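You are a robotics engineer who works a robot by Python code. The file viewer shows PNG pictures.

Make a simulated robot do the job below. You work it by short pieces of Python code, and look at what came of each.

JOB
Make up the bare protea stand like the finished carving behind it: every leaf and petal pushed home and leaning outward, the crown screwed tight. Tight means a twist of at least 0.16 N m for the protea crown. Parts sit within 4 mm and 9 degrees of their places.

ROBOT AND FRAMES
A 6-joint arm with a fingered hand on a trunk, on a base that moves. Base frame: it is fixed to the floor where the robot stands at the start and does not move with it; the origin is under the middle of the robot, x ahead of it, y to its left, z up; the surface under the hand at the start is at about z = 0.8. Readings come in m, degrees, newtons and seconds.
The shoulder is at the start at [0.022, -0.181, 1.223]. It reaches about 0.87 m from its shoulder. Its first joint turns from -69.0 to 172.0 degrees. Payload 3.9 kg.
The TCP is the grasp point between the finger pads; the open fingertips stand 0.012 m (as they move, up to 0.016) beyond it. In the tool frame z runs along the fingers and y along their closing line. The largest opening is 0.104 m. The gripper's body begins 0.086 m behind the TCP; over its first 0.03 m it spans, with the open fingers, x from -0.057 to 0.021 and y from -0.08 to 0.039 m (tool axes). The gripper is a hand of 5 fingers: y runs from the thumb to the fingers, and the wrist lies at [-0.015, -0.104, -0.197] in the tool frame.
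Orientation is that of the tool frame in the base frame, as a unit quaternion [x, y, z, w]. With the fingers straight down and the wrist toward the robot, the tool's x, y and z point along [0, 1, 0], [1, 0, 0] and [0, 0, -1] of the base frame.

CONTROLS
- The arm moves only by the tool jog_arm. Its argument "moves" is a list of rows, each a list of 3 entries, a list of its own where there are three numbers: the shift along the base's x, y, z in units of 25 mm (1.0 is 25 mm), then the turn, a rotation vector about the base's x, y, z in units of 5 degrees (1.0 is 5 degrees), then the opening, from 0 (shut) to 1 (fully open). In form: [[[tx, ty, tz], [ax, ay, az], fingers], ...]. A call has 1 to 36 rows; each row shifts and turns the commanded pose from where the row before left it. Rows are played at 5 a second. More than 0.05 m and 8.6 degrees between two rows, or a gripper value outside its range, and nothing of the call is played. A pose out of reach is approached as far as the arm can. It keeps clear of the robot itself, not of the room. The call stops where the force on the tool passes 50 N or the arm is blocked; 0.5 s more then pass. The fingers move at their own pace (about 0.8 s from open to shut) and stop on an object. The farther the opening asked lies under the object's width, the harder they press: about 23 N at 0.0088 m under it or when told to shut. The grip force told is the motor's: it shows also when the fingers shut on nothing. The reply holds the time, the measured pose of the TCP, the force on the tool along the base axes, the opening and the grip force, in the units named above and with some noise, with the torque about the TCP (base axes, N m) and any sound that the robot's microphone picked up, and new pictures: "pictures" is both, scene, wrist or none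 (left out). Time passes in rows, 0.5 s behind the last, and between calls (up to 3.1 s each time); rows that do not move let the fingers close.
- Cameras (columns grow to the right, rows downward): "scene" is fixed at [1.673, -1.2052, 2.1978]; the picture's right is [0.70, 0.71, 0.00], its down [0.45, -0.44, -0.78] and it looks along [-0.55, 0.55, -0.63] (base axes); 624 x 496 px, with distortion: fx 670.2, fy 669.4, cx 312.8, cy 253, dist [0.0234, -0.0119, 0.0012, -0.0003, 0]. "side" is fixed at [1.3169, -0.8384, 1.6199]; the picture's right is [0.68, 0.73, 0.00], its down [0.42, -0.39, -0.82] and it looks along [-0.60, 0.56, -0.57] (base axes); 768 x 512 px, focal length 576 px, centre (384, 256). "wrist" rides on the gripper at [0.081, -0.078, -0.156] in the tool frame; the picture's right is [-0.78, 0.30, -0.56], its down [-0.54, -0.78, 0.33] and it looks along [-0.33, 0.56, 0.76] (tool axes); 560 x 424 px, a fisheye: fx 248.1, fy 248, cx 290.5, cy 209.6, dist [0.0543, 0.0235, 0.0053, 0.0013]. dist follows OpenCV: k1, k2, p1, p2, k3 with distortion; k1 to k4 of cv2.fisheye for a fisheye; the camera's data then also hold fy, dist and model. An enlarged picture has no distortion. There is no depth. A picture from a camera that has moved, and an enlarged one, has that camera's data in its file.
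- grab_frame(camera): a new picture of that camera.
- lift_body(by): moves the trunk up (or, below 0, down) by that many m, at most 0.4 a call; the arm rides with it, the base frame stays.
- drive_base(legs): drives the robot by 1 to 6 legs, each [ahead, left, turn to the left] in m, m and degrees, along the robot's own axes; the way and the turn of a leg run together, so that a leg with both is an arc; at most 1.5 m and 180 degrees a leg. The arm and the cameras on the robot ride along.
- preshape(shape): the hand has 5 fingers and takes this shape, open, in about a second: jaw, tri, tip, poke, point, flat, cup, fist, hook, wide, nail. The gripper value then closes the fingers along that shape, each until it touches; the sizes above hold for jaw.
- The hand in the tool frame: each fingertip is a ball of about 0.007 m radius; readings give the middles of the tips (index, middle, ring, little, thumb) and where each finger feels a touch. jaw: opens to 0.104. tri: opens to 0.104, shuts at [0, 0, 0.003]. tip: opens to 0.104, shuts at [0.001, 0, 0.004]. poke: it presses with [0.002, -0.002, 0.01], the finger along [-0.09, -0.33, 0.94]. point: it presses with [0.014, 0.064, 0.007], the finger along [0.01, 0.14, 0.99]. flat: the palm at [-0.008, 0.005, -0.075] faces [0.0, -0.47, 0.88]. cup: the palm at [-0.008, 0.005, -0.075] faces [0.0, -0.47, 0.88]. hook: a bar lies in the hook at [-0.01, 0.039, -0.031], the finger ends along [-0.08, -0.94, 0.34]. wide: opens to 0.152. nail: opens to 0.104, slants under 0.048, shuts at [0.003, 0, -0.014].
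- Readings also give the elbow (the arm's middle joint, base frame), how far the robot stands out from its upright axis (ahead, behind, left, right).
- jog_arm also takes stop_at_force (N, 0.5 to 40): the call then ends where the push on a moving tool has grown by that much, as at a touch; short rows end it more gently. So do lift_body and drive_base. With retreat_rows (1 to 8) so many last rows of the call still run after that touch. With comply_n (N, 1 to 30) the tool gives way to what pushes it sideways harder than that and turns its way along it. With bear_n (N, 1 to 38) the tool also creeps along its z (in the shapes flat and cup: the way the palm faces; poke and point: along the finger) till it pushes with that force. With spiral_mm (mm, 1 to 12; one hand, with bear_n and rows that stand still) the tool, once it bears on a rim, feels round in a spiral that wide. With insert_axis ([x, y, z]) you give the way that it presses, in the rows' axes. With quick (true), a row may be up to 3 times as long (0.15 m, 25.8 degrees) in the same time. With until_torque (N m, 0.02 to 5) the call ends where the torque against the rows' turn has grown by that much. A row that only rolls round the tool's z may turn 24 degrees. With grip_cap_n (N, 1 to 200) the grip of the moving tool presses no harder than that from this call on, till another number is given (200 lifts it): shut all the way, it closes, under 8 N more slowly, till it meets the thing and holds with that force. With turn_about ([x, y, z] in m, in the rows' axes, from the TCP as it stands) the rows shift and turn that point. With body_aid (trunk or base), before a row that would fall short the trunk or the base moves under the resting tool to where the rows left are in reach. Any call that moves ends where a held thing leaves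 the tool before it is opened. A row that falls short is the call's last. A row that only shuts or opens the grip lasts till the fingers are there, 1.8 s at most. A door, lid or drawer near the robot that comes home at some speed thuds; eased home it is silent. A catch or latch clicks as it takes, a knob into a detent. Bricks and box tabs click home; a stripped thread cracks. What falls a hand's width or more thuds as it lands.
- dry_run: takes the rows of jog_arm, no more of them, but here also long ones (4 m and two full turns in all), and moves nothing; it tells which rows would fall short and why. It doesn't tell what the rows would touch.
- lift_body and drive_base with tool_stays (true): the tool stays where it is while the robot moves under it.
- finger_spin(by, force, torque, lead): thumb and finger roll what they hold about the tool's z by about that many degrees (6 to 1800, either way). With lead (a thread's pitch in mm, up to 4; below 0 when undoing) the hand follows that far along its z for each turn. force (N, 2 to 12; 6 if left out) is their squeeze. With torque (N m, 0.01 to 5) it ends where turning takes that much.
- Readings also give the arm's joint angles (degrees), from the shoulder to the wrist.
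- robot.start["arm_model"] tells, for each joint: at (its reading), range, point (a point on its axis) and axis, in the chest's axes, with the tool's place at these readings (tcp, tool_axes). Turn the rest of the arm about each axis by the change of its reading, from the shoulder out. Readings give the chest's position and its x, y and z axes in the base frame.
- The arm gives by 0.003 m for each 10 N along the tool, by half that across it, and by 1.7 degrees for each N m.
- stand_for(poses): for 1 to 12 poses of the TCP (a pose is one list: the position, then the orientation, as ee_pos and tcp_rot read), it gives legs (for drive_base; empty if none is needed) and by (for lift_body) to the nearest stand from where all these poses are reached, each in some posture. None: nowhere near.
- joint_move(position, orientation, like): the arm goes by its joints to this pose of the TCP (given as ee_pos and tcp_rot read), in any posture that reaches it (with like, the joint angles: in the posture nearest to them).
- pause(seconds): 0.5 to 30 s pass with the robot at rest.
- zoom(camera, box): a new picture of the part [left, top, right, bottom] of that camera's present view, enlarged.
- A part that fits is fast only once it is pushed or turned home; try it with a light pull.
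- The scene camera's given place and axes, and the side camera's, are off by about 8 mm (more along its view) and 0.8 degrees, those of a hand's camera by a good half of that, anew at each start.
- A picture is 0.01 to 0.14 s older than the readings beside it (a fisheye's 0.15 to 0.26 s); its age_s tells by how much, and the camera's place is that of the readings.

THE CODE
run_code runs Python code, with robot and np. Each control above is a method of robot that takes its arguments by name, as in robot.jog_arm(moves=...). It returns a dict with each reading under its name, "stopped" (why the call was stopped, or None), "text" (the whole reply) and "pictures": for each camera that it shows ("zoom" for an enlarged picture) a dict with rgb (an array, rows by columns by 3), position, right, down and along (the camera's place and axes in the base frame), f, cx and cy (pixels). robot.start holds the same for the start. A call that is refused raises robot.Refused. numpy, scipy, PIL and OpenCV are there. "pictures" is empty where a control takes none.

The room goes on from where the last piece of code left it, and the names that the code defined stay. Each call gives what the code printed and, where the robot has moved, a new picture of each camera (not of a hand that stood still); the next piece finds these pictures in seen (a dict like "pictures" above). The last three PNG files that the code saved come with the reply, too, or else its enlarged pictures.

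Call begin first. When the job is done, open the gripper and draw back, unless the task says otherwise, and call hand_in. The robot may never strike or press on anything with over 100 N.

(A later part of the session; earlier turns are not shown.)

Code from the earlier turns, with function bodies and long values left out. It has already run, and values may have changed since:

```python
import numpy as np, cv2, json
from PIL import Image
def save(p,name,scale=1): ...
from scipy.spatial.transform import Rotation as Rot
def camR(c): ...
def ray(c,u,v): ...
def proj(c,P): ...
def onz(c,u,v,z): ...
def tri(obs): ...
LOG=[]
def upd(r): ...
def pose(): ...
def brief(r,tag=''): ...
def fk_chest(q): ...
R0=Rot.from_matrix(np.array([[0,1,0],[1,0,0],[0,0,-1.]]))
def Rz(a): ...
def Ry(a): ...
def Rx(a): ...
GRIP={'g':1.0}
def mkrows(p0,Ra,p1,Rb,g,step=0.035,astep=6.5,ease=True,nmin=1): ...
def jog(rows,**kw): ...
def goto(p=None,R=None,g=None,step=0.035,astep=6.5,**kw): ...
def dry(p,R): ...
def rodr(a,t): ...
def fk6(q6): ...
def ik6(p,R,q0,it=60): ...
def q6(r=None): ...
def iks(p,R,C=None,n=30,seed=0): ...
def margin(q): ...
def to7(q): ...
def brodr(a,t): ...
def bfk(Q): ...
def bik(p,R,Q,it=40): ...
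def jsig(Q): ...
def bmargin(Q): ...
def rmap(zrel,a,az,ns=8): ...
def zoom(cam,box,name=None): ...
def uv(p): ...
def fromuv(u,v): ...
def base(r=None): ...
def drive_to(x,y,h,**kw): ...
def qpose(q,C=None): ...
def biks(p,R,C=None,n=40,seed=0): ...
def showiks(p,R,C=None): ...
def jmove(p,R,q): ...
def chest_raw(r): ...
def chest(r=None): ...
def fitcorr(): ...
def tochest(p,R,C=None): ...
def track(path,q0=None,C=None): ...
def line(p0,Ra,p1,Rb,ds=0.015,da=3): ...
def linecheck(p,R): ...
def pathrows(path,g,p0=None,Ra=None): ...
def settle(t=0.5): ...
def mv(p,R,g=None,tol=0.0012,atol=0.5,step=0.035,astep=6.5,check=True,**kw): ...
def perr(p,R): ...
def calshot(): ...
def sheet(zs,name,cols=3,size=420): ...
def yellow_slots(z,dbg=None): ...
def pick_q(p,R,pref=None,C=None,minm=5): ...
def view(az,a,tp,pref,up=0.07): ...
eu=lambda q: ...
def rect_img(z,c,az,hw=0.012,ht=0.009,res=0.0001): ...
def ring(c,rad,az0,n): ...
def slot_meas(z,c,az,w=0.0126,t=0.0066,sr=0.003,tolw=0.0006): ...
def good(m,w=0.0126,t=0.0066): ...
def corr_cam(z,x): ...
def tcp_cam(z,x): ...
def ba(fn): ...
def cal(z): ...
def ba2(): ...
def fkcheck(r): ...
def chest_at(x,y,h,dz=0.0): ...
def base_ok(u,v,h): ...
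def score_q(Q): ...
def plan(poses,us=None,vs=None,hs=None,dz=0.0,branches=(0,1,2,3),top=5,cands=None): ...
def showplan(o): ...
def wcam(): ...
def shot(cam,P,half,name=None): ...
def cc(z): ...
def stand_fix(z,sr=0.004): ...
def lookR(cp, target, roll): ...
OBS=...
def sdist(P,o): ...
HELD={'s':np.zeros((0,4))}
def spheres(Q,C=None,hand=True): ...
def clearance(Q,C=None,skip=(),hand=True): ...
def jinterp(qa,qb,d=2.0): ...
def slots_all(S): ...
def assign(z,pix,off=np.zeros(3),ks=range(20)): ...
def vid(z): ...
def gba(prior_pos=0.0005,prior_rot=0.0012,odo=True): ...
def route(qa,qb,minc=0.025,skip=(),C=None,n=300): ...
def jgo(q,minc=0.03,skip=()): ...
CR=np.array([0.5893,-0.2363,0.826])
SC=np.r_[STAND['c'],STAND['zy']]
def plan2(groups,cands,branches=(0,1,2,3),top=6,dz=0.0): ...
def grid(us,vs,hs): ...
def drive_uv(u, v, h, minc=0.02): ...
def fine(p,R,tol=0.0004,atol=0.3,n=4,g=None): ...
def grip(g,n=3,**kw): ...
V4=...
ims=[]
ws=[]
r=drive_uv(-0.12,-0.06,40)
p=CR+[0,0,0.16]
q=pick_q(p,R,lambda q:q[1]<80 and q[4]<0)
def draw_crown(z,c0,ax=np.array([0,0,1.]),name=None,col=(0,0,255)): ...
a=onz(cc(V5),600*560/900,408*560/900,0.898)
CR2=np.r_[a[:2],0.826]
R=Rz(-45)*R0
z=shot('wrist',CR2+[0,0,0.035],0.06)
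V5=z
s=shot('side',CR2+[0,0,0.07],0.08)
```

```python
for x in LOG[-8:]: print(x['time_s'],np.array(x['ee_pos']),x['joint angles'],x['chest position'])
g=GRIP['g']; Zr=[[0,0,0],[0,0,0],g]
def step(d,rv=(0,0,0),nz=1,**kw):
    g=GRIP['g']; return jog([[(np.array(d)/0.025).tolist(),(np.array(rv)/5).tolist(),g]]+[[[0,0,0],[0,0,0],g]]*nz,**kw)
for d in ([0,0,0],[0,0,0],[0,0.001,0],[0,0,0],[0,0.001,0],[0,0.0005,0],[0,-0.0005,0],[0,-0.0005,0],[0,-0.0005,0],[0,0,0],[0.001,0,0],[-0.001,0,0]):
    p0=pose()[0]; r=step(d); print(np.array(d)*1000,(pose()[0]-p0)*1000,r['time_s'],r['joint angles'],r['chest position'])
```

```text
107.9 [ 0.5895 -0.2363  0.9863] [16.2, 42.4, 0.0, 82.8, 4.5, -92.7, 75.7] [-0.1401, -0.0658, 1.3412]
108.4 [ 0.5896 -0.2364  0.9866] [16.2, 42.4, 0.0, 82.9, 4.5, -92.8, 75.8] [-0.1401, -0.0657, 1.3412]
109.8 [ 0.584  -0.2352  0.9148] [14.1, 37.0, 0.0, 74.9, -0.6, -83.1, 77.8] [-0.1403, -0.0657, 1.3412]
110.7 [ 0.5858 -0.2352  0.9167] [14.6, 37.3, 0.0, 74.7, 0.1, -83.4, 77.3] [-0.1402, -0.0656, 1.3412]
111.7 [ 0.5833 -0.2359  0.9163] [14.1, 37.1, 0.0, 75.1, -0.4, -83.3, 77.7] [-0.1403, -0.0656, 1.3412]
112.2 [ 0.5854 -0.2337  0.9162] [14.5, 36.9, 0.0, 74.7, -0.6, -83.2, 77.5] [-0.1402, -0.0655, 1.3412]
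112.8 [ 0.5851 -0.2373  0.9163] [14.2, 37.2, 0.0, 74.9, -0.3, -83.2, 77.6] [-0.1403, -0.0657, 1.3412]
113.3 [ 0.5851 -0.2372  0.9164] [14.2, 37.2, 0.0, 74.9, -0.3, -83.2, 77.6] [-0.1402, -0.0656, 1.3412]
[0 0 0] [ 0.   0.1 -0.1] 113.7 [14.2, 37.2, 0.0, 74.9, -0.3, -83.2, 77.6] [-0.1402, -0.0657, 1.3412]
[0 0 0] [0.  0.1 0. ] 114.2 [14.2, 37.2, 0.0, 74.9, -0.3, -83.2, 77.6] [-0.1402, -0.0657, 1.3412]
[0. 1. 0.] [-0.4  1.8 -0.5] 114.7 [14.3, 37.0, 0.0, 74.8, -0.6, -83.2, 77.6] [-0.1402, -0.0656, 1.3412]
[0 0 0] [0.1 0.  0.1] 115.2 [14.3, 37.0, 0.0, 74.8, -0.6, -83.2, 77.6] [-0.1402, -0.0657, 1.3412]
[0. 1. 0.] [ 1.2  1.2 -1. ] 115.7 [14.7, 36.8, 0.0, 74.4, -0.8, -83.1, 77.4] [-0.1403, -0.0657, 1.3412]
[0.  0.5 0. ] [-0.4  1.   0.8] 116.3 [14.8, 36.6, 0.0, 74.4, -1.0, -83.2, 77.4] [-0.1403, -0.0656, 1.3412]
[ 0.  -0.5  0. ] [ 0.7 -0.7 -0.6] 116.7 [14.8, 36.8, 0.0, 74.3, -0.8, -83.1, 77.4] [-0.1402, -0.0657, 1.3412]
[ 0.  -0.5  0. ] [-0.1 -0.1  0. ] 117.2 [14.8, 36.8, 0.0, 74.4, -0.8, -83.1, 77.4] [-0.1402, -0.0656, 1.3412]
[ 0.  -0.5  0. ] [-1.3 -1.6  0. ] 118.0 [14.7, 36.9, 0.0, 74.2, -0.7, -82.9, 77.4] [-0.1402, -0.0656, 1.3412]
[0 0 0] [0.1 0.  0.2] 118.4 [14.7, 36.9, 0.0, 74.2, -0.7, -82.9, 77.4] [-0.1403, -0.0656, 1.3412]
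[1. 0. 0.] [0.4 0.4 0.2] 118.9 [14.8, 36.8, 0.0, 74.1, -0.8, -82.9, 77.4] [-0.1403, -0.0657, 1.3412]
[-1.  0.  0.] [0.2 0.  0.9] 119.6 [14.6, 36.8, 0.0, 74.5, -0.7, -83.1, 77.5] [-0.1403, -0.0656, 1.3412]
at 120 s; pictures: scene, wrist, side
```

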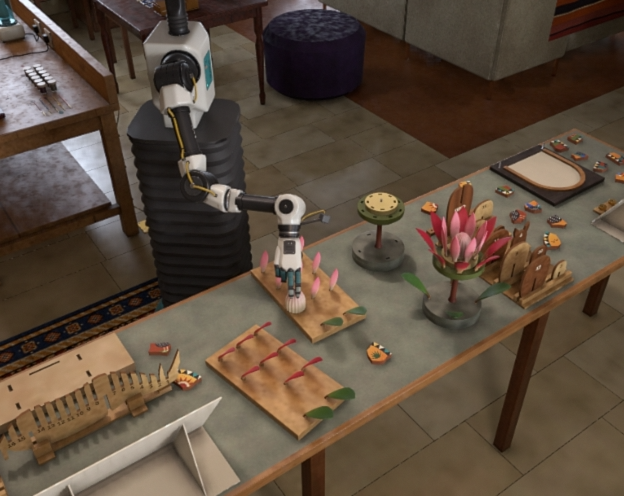

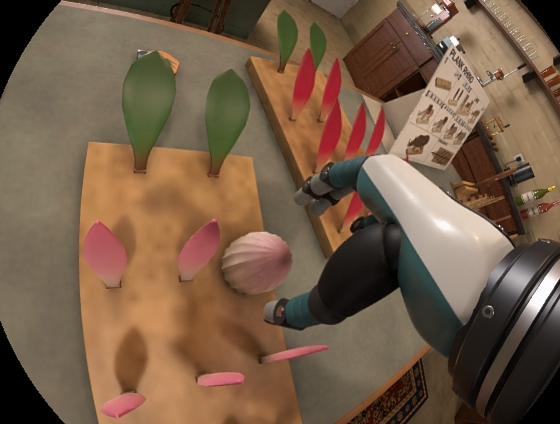

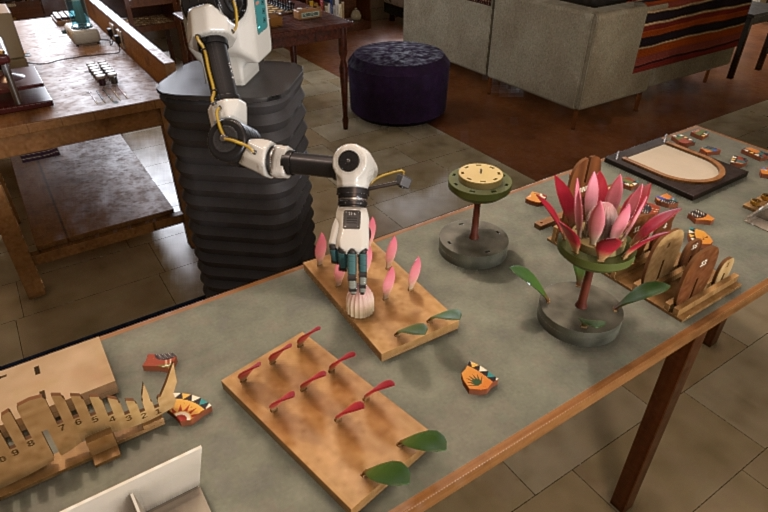

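```python
for s_ in (0.00002,0.0001,0.0003):
    D=[]
    for k in range(6):
        p0,Ra=pose(); r=step([0,s_*(1 if k<3 else -1),0]); D.append(np.r_[(pose()[0]-p0)*1000,(pose()[1]*Ra.inv()).as_rotvec(degrees=True)])
    print(s_); print(np.array(D).round(2))
```

```text
2e-05
[[-0.1  -0.3   0.1  -0.04  0.11  0.  ]
 [ 0.1   0.    0.1   0.    0.    0.  ]
 [ 0.    0.    0.    0.    0.    0.  ]
 [ 0.    0.    0.    0.    0.    0.  ]
 [ 0.    0.    0.    0.    0.    0.  ]
 [ 0.    0.    0.    0.    0.    0.  ]]
0.0001
[[ 0.    0.    0.    0.    0.    0.  ]
 [ 0.1   0.    0.    0.    0.    0.  ]
 [ 0.3   0.4   0.1   0.    0.    0.  ]
 [ 0.    0.1   0.    0.    0.    0.  ]
 [ 0.   -0.1   0.    0.    0.    0.  ]
 [-0.3  -0.2   0.1   0.04 -0.11  0.  ]]
0.0003
[[ 0.   -0.1   0.   -0.04  0.11  0.  ]
 [ 0.    0.    0.    0.    0.    0.  ]
 [-0.6   0.9  -1.7   0.    0.    0.  ]
 [-0.2  -0.2   0.2   0.04 -0.11  0.  ]
 [ 0.7  -0.7  -0.4  -0.04  0.11  0.  ]
 [-0.3  -0.3   0.1   0.04 -0.11  0.  ]]
at 129 s; pictures: scene, wrist, side
```

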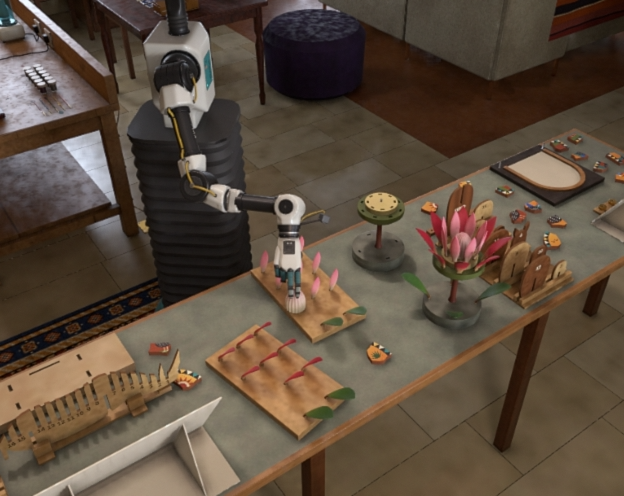

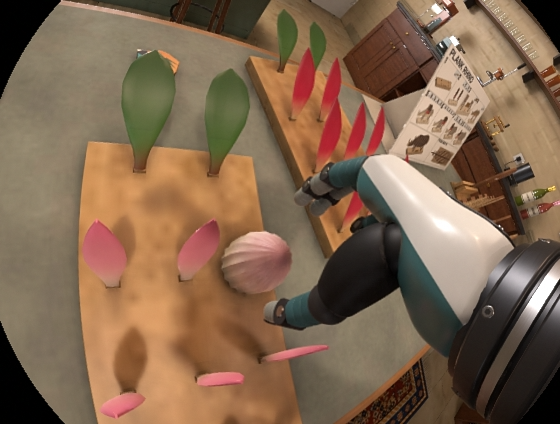

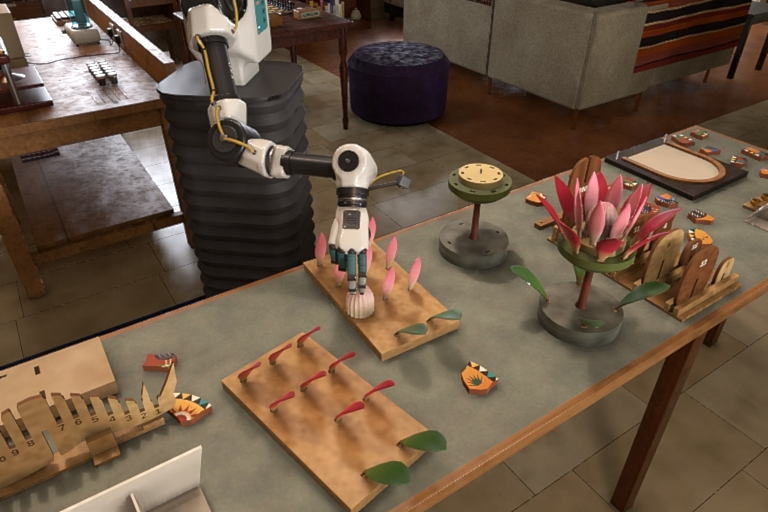

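```python
CMD={'p':None}
def touches(r): return [l for l in r['text'].split('\n') if any(k in l for k in('touch','sound','click','felt','feel','thud','slid','slip','reach','stopp'))]
def fine(p,R,tol=0.0006,atol=0.35,n=5,g=None):
    for i in range(n):
        p0,Ra=pose(); e=np.linalg.norm(p0-p); a=np.degrees((Ra*R.inv()).magnitude())
        if e<tol and a<atol: break
        k=1.0 if e>0.003 else 0.6
        rv=(R*Ra.inv()).as_rotvec()*(0.8 if a>atol*0.7 else 0)
        g_=GRIP['g'] if g is None else g
        rows=mkrows(p0,Ra,p0+(p-p0)*k,Rot.from_rotvec(rv)*Ra,g_,0.01,3)+[[[0,0,0],[0,0,0],g_]]
        r=jog(rows)
        if r['stopped']: break
    return perr(p,R)
def slide(d,stepl=0.004,**kw):
    d=np.asarray(d,float); n=max(1,int(np.ceil(np.linalg.norm(d)/stepl)))
    return jog([[(d/n/0.025).tolist(),[0,0,0],GRIP['g']]]*n,**kw)
R=Rz(-45)*R0
print(fine(CR2+[0,0,0.09],R))
r=slide([0,0,-0.045],stop_at_force=3); brief(r); print(touches(r))
r=slide([0,0,-0.012],0.002,stop_at_force=2); brief(r); print(touches(r),r['fingertips'])
z=shot('wrist',CR2+[0,0,0.035],0.06); s=shot('side',CR2+[0,0,0.06],0.07)
sheet([draw_crown(z,CR2)],'a.png',1,840); sheet([s],'b.png',1,900)
```

```text
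(array([-1.0148,  0.3819, -0.4   ]), array([-0.0438,  0.1058,  0.0282]))
 t 134.2 p [ 0.5855 -0.2359  0.8679] q [0.924 0.383 0.003 0.001] F [0.9, -0.9, 1.0] T [-0.02, 0.01, 0.03] gap 0.0802 gf 0.0 stop None
[]
 t 135.9 p [ 0.5851 -0.2357  0.8562] q [0.924 0.383 0.003 0.001] F [0.3, 0.4, 0.2] T [0.01, 0.0, 0.0] gap 0.0802 gf 0.0 stop None
[] [[0.0094, 0.0466, 0.004], [-0.0087, 0.048, 0.0041], [-0.0254, -0.0074, -0.0551], [-0.0366, -0.0092, -0.0616], [-0.0001, -0.0491, 0.0031]]
at 136 s; pictures: scene, wrist, side, a.png, b.png
```

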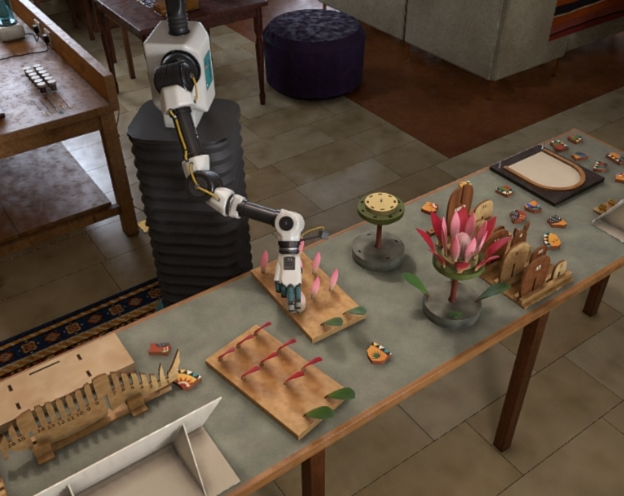

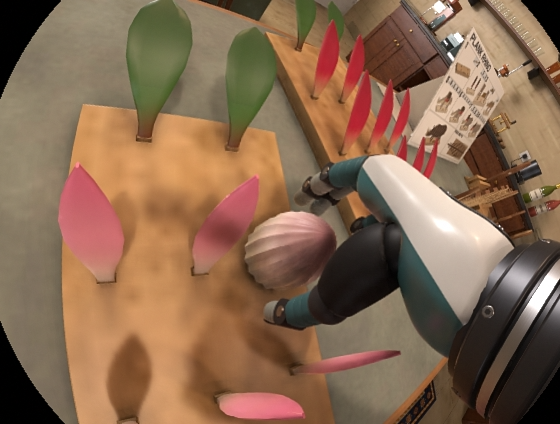

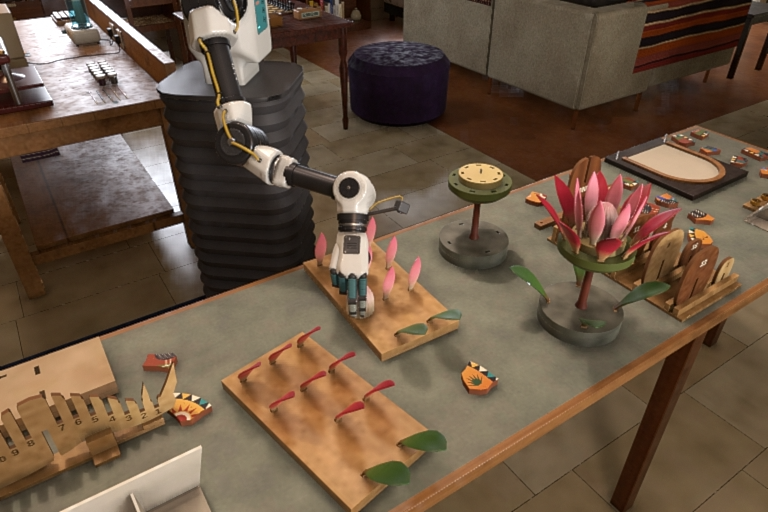

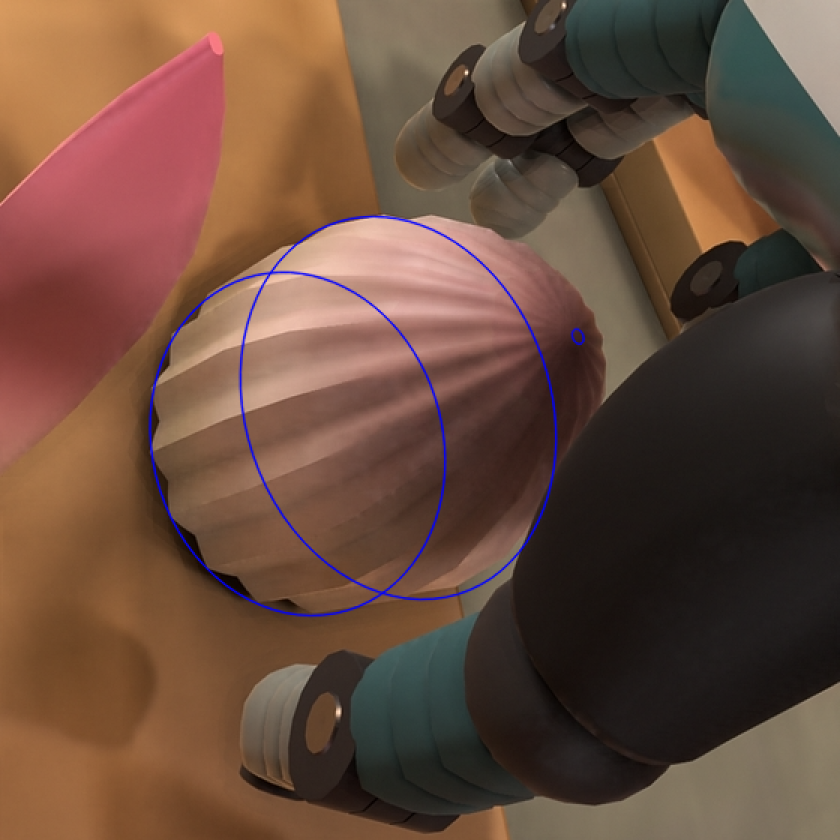

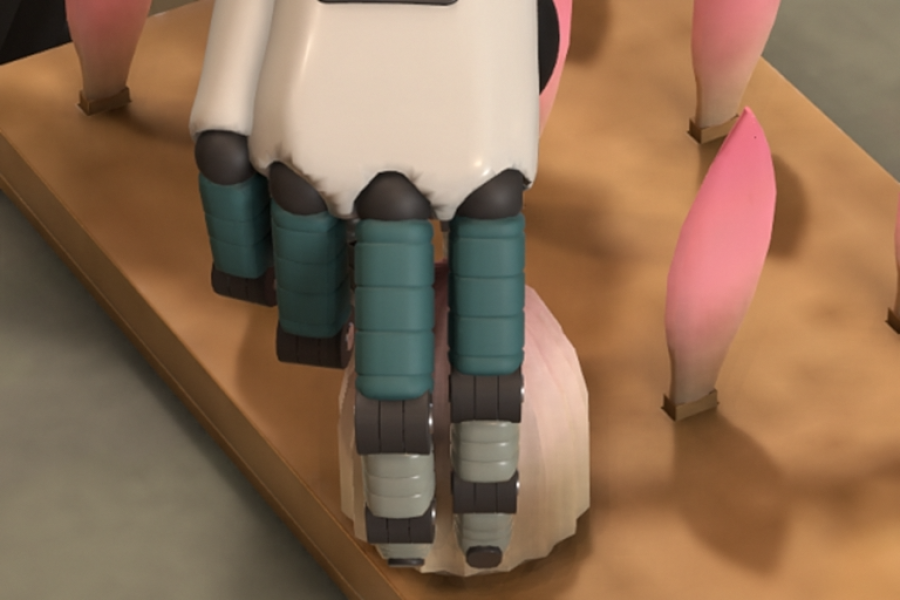

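```python
g0=GRIP['g']
r=jog([[[0,0,0],[0,0,0],g] for g in (0.7,0.64,0.6,0.56,0.52,0.48,0.45,0.45)]); print(r['text'])
zA=shot('wrist',CR2+[0,0,0.035],0.06)
r=slide([0,0,0.025],0.004); brief(r); print(touches(r),r['fingertips'])
settle()
p,R=pose(); zB=shot('wrist',p,0.06); s=shot('side',p+[0,0,-0.01],0.06)
sheet([zA,zB],'a.png',2,700); sheet([s],'b.png',1,900)
```

```text
time_s: 138.4
ee_pos: [0.5853, -0.2355, 0.8565]
tcp_rot: [0.924, 0.383, 0.003, 0.001]
ft_force: [0.1, 0.5, 0.3]
mean force: [-0.04, -0.13, 0.04]
torque: [0.01, -0.04, 0.02]
finger_gap: 0.0485
grasp_force: 5.2
shape: tri
fingertips: [[0.0086, 0.032, 0.0037], [-0.0084, 0.0328, 0.0035], [-0.0247, -0.0061, -0.0637], [-0.0369, -0.007, -0.0687], [-0.0006, -0.031, 0.0031]]
touch: [[0.0081, 0.0278, 0.0055], [-0.0061, 0.0283, 0.0041], -, -, [0.0002, -0.0261, 0.004]]
joint angles: [15.5, 32.5, 0.0, 63.9, -5.6, -73.0, 79.4]
elbow: [0.1953, -0.2446, 1.078]
joints allow a turn about the tool's z of: [40.0, -110.0]
trunk travel left (down, up): [-0.439, 0.019]
robot x, y, heading: [-0.1215, -0.0393, 40.0]
stands out: [0.445, 0.316, 0.284, 0.67]
chest position: [-0.1403, -0.0656, 1.3412]
chest axes: [[0.7647, 0.6444, -0.0022], [-0.6444, 0.7647, 0.0034], [0.0038, -0.0012, 1.0]]
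 t 140.2 p [ 0.584  -0.2353  0.8828] q [0.924 0.383 0.003 0.001] F [-0.3, -0.3, -0.5] T [0.02, 0.02, -0.02] gap 0.0488 gf 5.2 stop None
['touch: [[0.0076, 0.0261, 0.0047], [-0.0062, 0.0264, 0.0038], -, -, [0.0005, -0.0261, 0.0024]]'] [[0.0092, 0.031, 0.004], [-0.0082, 0.032, 0.0045], [-0.0247, -0.0038, -0.0653], [-0.0367, -0.0061, -0.0702], [0.0001, -0.032, 0.0035]]
at 141 s; pictures: scene, wrist, side, a.png, b.png
```

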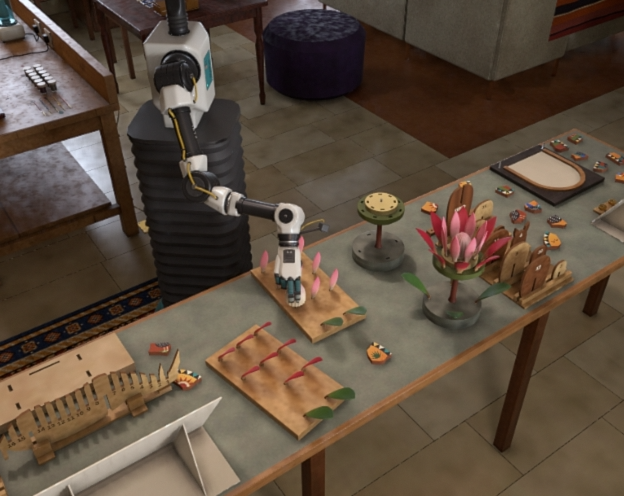

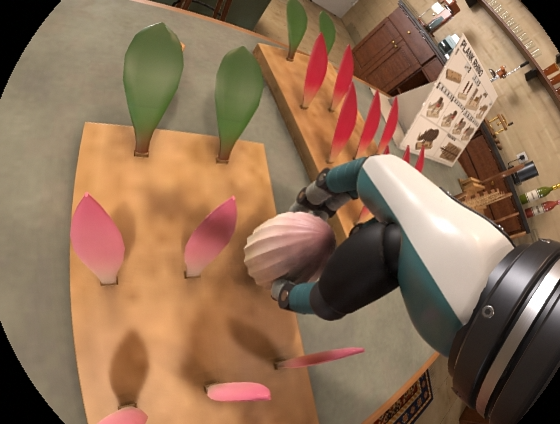

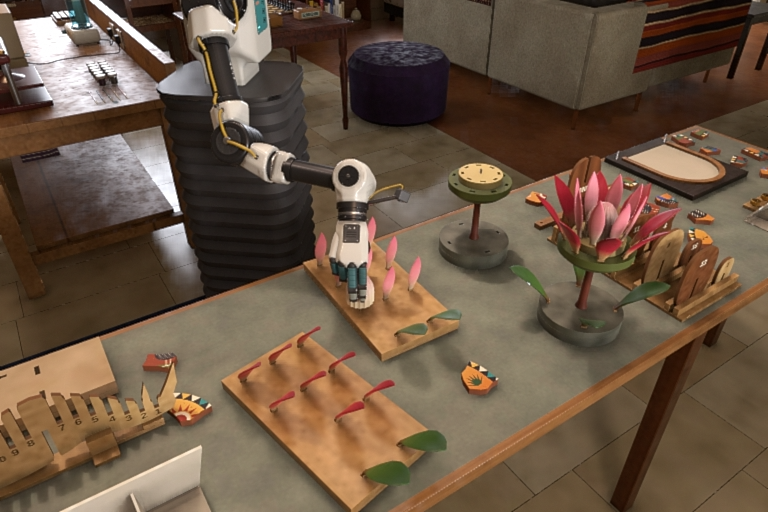

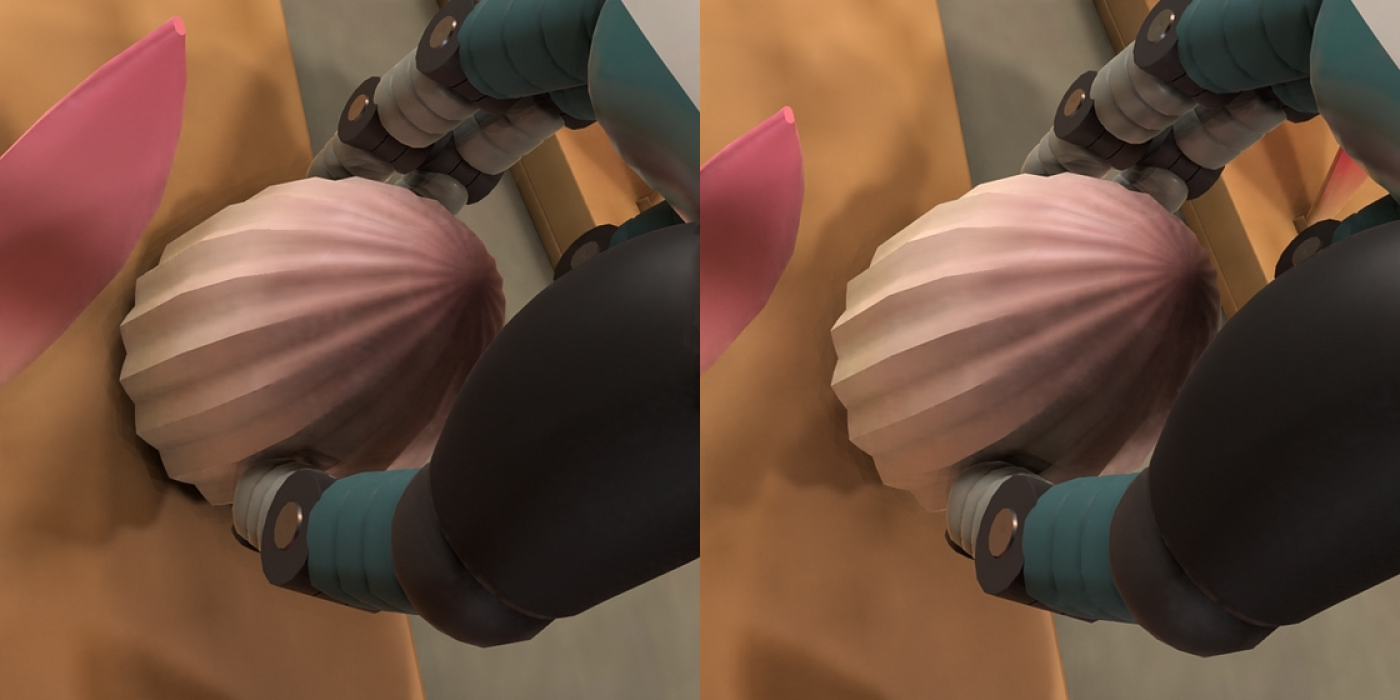

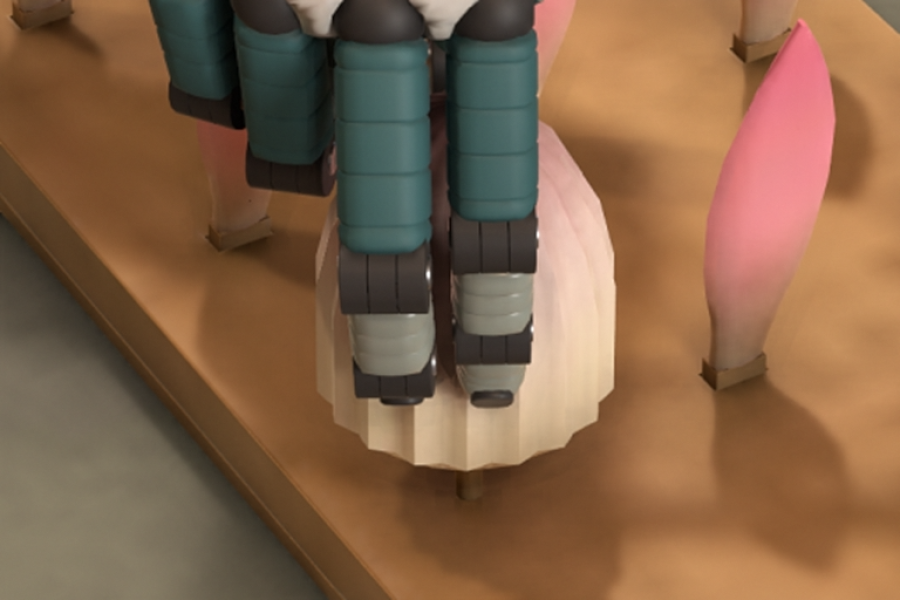

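```python
r=grip(0.41); brief(r); print(touches(r))
p,R=pose(); R=Rz(-45)*R0
mv(p+[0,0,0.06],R,step=0.015); mv(np.r_[p[:2],1.10],R,step=0.025)
OBS['t1']=('b',[0.35,-0.30],[0.83,-0.02],0.935)
HELD['s']=np.array([[0,0,0.01,0.035]])
Rc=Rz(40)*R0; pt=SC+[0.03,-0.07,0.085]
print(linecheck(pt,Rc)); Q=track(line(*pose(),pt,Rc)); print(clearance(Q))
r=mv(pt,Rc,step=0.025,astep=5); brief(r); print(touches(r)); settle()
z=shot('wrist',SC,0.085,'a.png'); print(stand_fix(z,0.006))
p,R=pose(); s=shot('side',p+[0,0,-0.01],0.06,'b.png')
```

```text
t 141.9 p [ 0.5841 -0.2353  0.8826] q [0.924 0.383 0.003 0.001] F [0.1, -0.3, -1.3] T [0.01, -0.03, -0.01] gap 0.0466 gf 10.9 stop None
['touch: [[0.0067, 0.0275, 0.0046], [-0.006, 0.0282, 0.0043], -, -, [-0.0001, -0.0259, 0.0039]]']
(array([ 50.3193,  19.3049,  72.7177,  18.501 , -86.841 ,  -5.7063]), 8.074118791179671, 0.06192297098502806)
(0.01614865931101017, 'stand')
 t 149.8 p [0.6109 0.0745 1.1097] q [0.423 0.906 0.    0.002] F [0.4, 0.0, -0.3] T [0.0, -0.04, 0.01] gap 0.0463 gf 10.3 stop None
['touch: [[0.0075, 0.0263, 0.0048], [-0.0061, 0.0272, 0.0044], -, -, [0.0, -0.0259, 0.0043]]']
[[-0.786  -0.7266  0.    ]
 [-0.8233 -0.6943  0.    ]
 [-0.8862 -0.6773  0.    ]
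 [-0.962  -0.6405  0.    ]
 [-1.024  -0.6131  0.    ]
 [-1.0708 -0.647   0.    ]
 [-1.0119 -0.7205  0.    ]
 [-0.8698 -0.7601  0.    ]
 [-0.6001 -0.4267  0.    ]
 [-0.8173 -0.7213  0.    ]
 [-0.8471 -0.6746  0.    ]
 [-0.8782 -0.8662  0.    ]
 [-1.0105 -0.735   0.    ]
 [-0.8555 -0.8608  0.    ]
 [-0.6321 -0.8043  0.    ]]
at 150 s; pictures: scene, wrist, side, a.png, b.png
```

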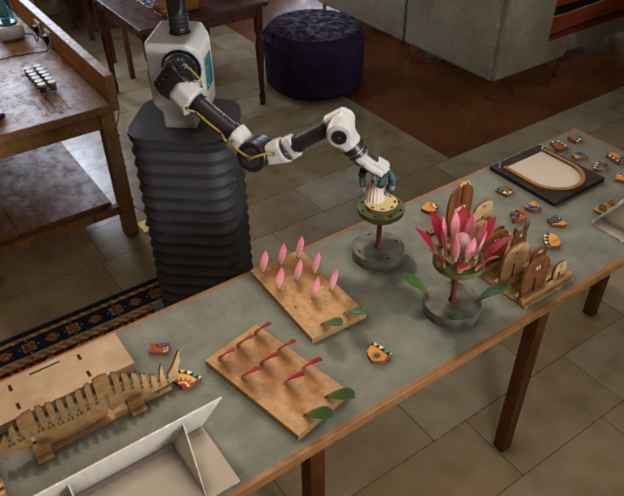

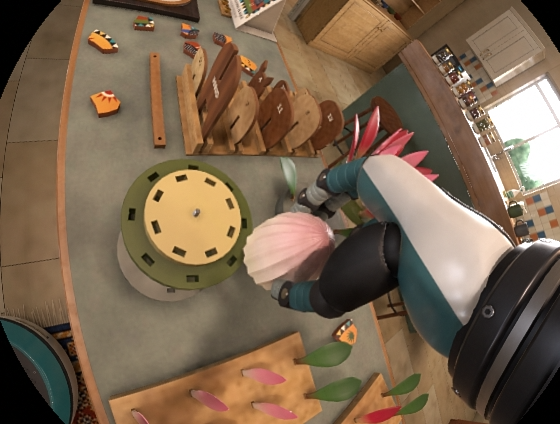

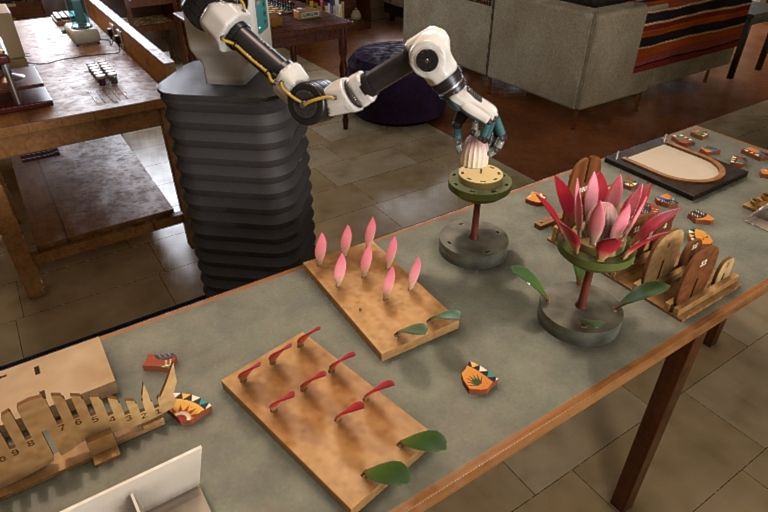

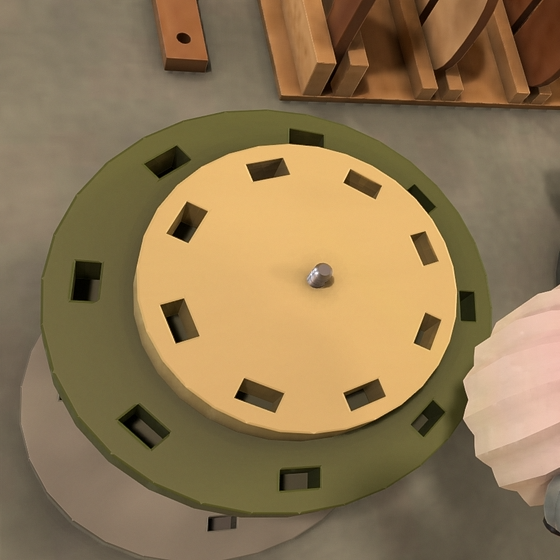

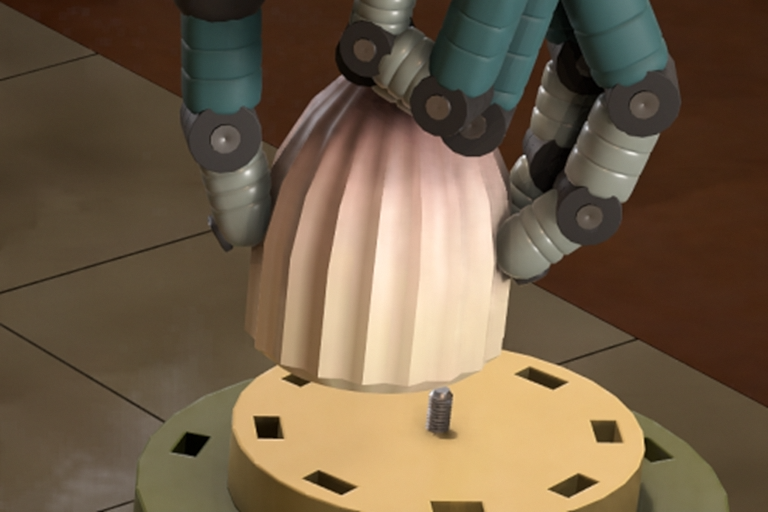

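```python
SCl=SC+[-0.0009,-0.0007,0]
Rc=Rz(40)*R0; pt=SCl+[0,0,0.0305+0.011+0.008]
p,R=pose(); mv(np.r_[pt[:2],p[2]-0.015],Rc,step=0.02); mv(pt,Rc,step=0.008); print(fine(pt,Rc)); settle()
p,R=pose(); z=shot('wrist',p+[0,0,-0.02],0.07); s=shot('side',p+[0,0,-0.015],0.05); s2=shot('scene',p+[0,0,-0.015],0.06)
c0=p+R.apply([0,0,0.0305]); ax=-R.apply([0,0,1.])
print(stand_fix(z).mean(0))
sheet([draw_crown(z,c0,ax)],'a.png',1,900); sheet([draw_crown(s,np.r_[SC[:2],c0[2]],ax)],'b.png',1,1100); save(s2,'c.png')
```

```text
(array([-0.0127,  0.0098,  0.9497]), array([-0.1038,  0.0484, -0.1584]))
[-1.9171 -1.3919  0.    ]
at 157 s; pictures: scene, wrist, side, a.png, b.png, c.png
```

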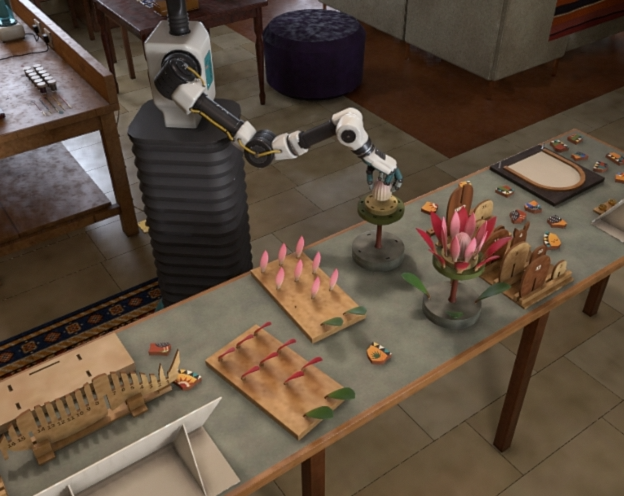

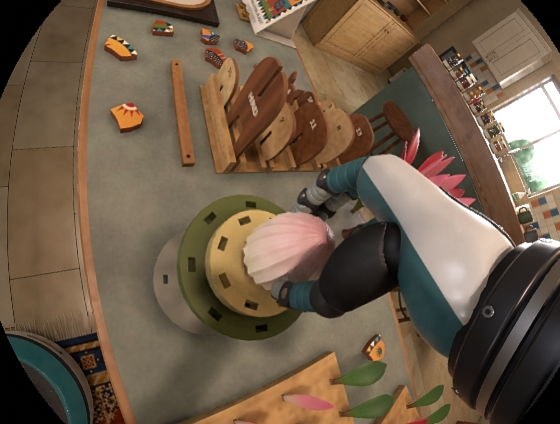

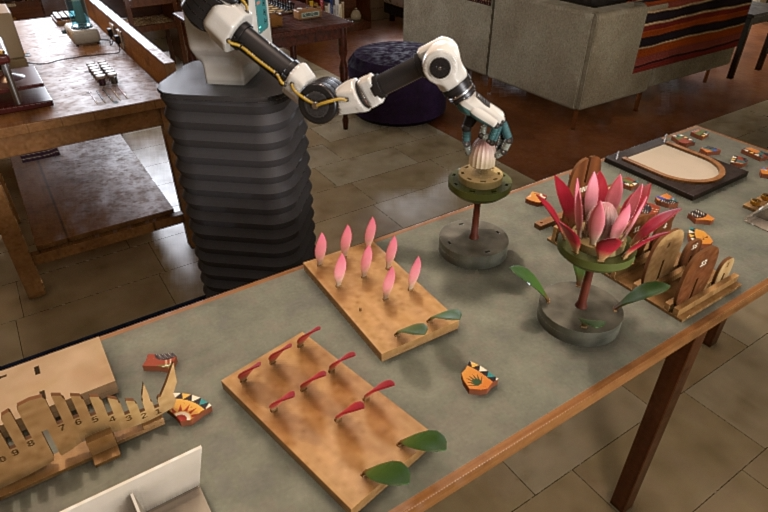

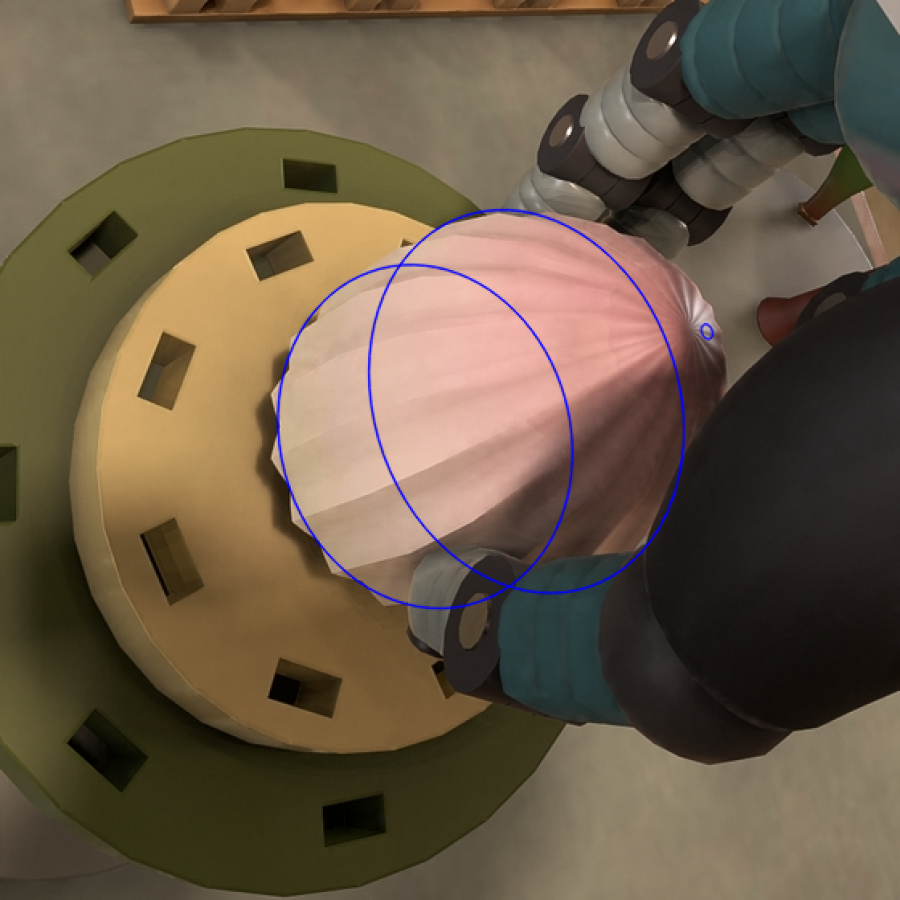

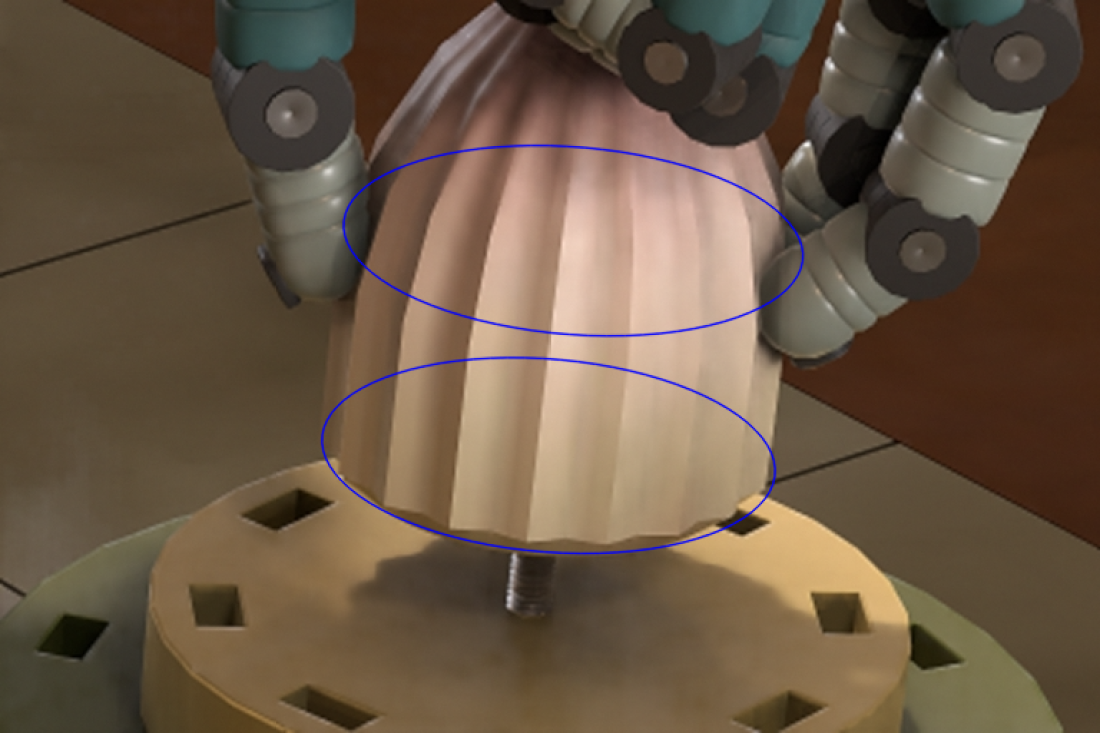

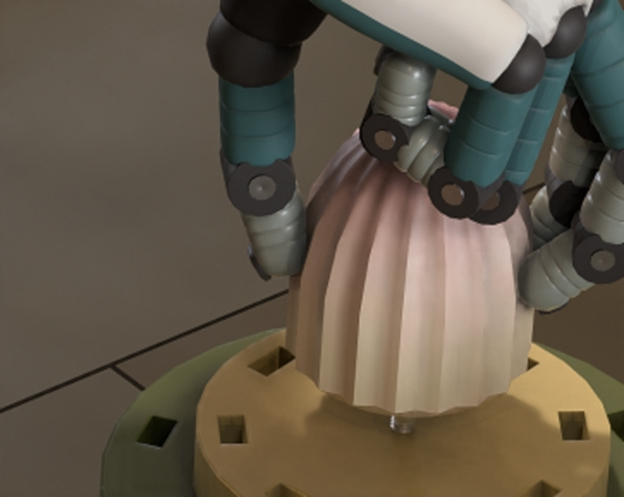

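```python
pt2=pt+[0.0001,-0.0011,-0.003]; Rc=Rz(55)*R0
print(linecheck(pt2,Rc)); mv(pt2,Rc,astep=4); print(fine(pt2,Rc))
r=slide([0,0,-0.014],0.001,stop_at_force=2.5); brief(r); print(touches(r))
r=settle(); brief(r); print(r['mean force'])
p,R=pose(); s=shot('side',p+[0,0,-0.015],0.05,'a.png'); z=shot('wrist',p+[0,0,-0.02],0.07,'b.png')
```

```text
(array([ 50.5858,  12.8564,  67.5594,  21.3089, -83.2926, -18.1047]), 31.70743031596416, 0.09901984420695284)
(array([0.1873, 0.2098, 0.4497]), array([ 0.2186, -0.0689, -0.1662]))
STOPPED stopped in row 13: the force on the tool changed by as much as was asked; the commanded pose now lies on the row's line, as far along as the tool got
 t 161.7 p [0.5798 0.1413 1.0552] q [0.303 0.953 0.002 0.   ] F [2.4, -0.5, -2.3] T [0.06, -0.04, -0.05] gap 0.0468 gf 9.3 stop stopped in row 13: the force on the tool changed by as much as was asked; the commanded pose now lies on the row's line, as far along as the tool got
['touch: [[0.0065, 0.0268, 0.0049], [-0.0054, 0.0285, 0.0042], -, -, [-0.0005, -0.0262, 0.0025]]', "stopped in row 13: the force on the tool changed by as much as was asked; the commanded pose now lies on the row's line, as far along as the tool got"]
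 t 162.2 p [0.5796 0.1412 1.0553] q [0.303 0.953 0.002 0.   ] F [2.6, -0.8, -2.3] T [0.03, 0.03, 0.01] gap 0.047 gf 10.8 stop None
[1.98, 0.16, -2.2]
at 162 s; pictures: scene, wrist, side, a.png, b.png
```

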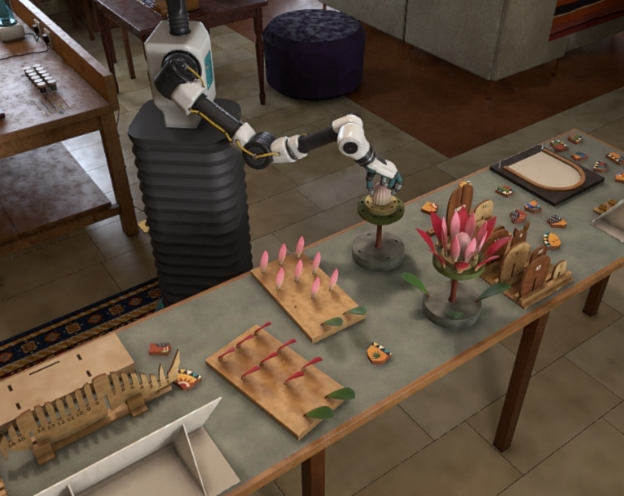

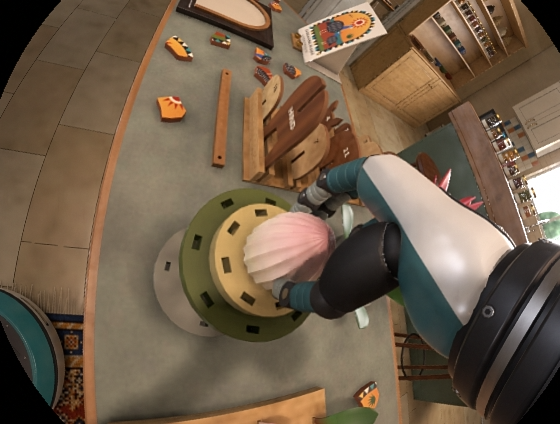

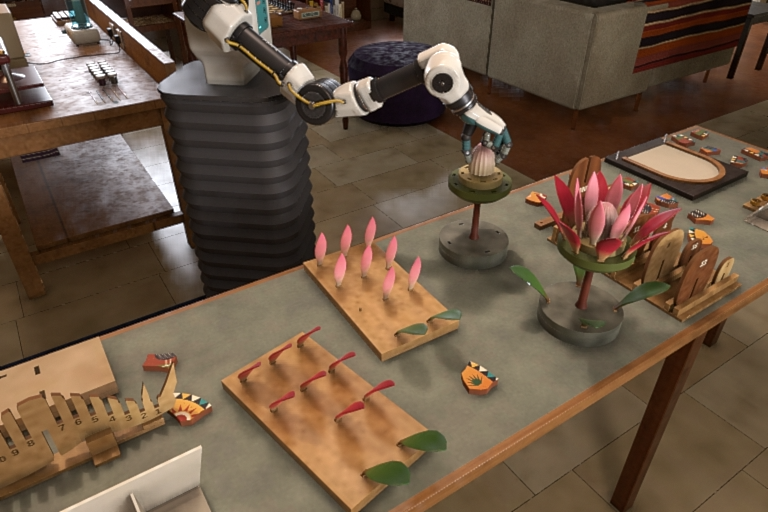

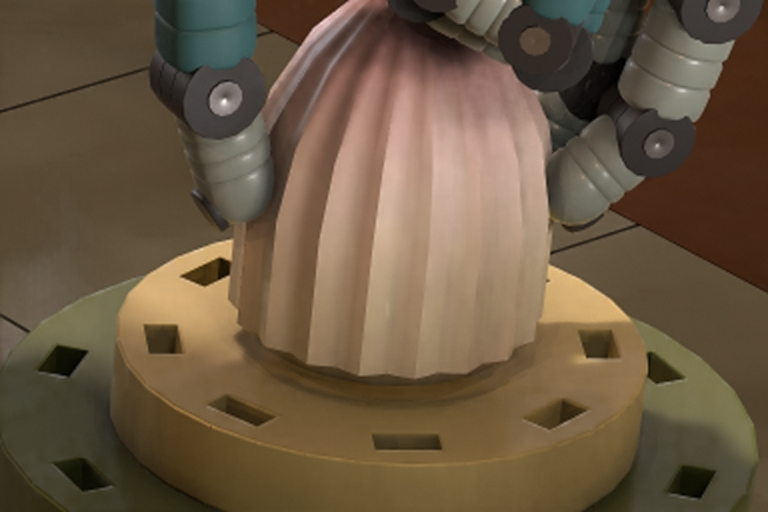

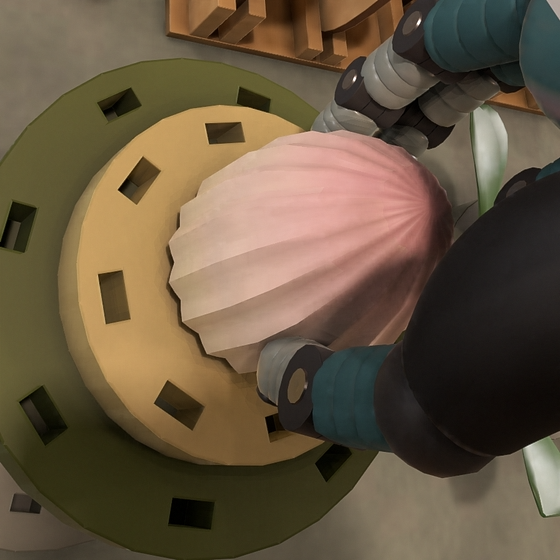

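```python
def meanF(n=3):
    r=grip(GRIP['g'],n); return np.array(r['mean force']),np.array(r['torque']),r
def az_now(): 
    y=pose()[1].apply([0,1,0]); return np.degrees(np.arctan2(y[1],y[0]))
step([0.0006,0,-0.001]); print(meanF()[:2],pose()[0])
def turn(deg,dz=0.0,per=4.0,**kw):
    n=int(np.ceil(abs(deg)/per)); return jog([[[0,0,dz/n/0.025],[0,0,deg/n/5],GRIP['g']]]*n,**kw)
for k in range(4):
    r=turn(-20,-0.0001,until_torque=0.15); F,T,r2=meanF(); print(round(az_now(),1),pose()[0],F,T,r['torque'],r['grasp_force'],touches(r)[1:])
    if r['stopped']: break
p,R=pose(); s=shot('side',p+[0,0,-0.015],0.05,'a.png'); z=shot('wrist',p+[0,0,-0.02],0.07,'b.png')
```

```text
(array([ 1.96, -0.87, -0.39]), array([ 0.02, -0.05,  0.  ])) [0.5797 0.1414 1.055 ]
34.7 [0.5802 0.1424 1.0562] [ 1.62  0.3  -0.19] [-0.05  0.02  0.01] [0.01, 0.03, 0.0] 11.1 []
14.9 [0.5798 0.1421 1.0571] [ 1.08 -1.18 -0.29] [0.01 0.01 0.03] [-0.02, 0.01, 0.01] 8.6 []
-4.9 [0.5797 0.1421 1.0571] [-1.13  0.41  0.34] [-0.03  0.03  0.03] [0.03, 0.04, 0.1] 9.5 []
-25.0 [0.5798 0.1422 1.0571] [-2.03  1.89 -0.14] [0.   0.02 0.05] [0.02, 0.04, -0.01] 8.6 []
at 172 s; pictures: scene, wrist, side, a.png, b.png
```

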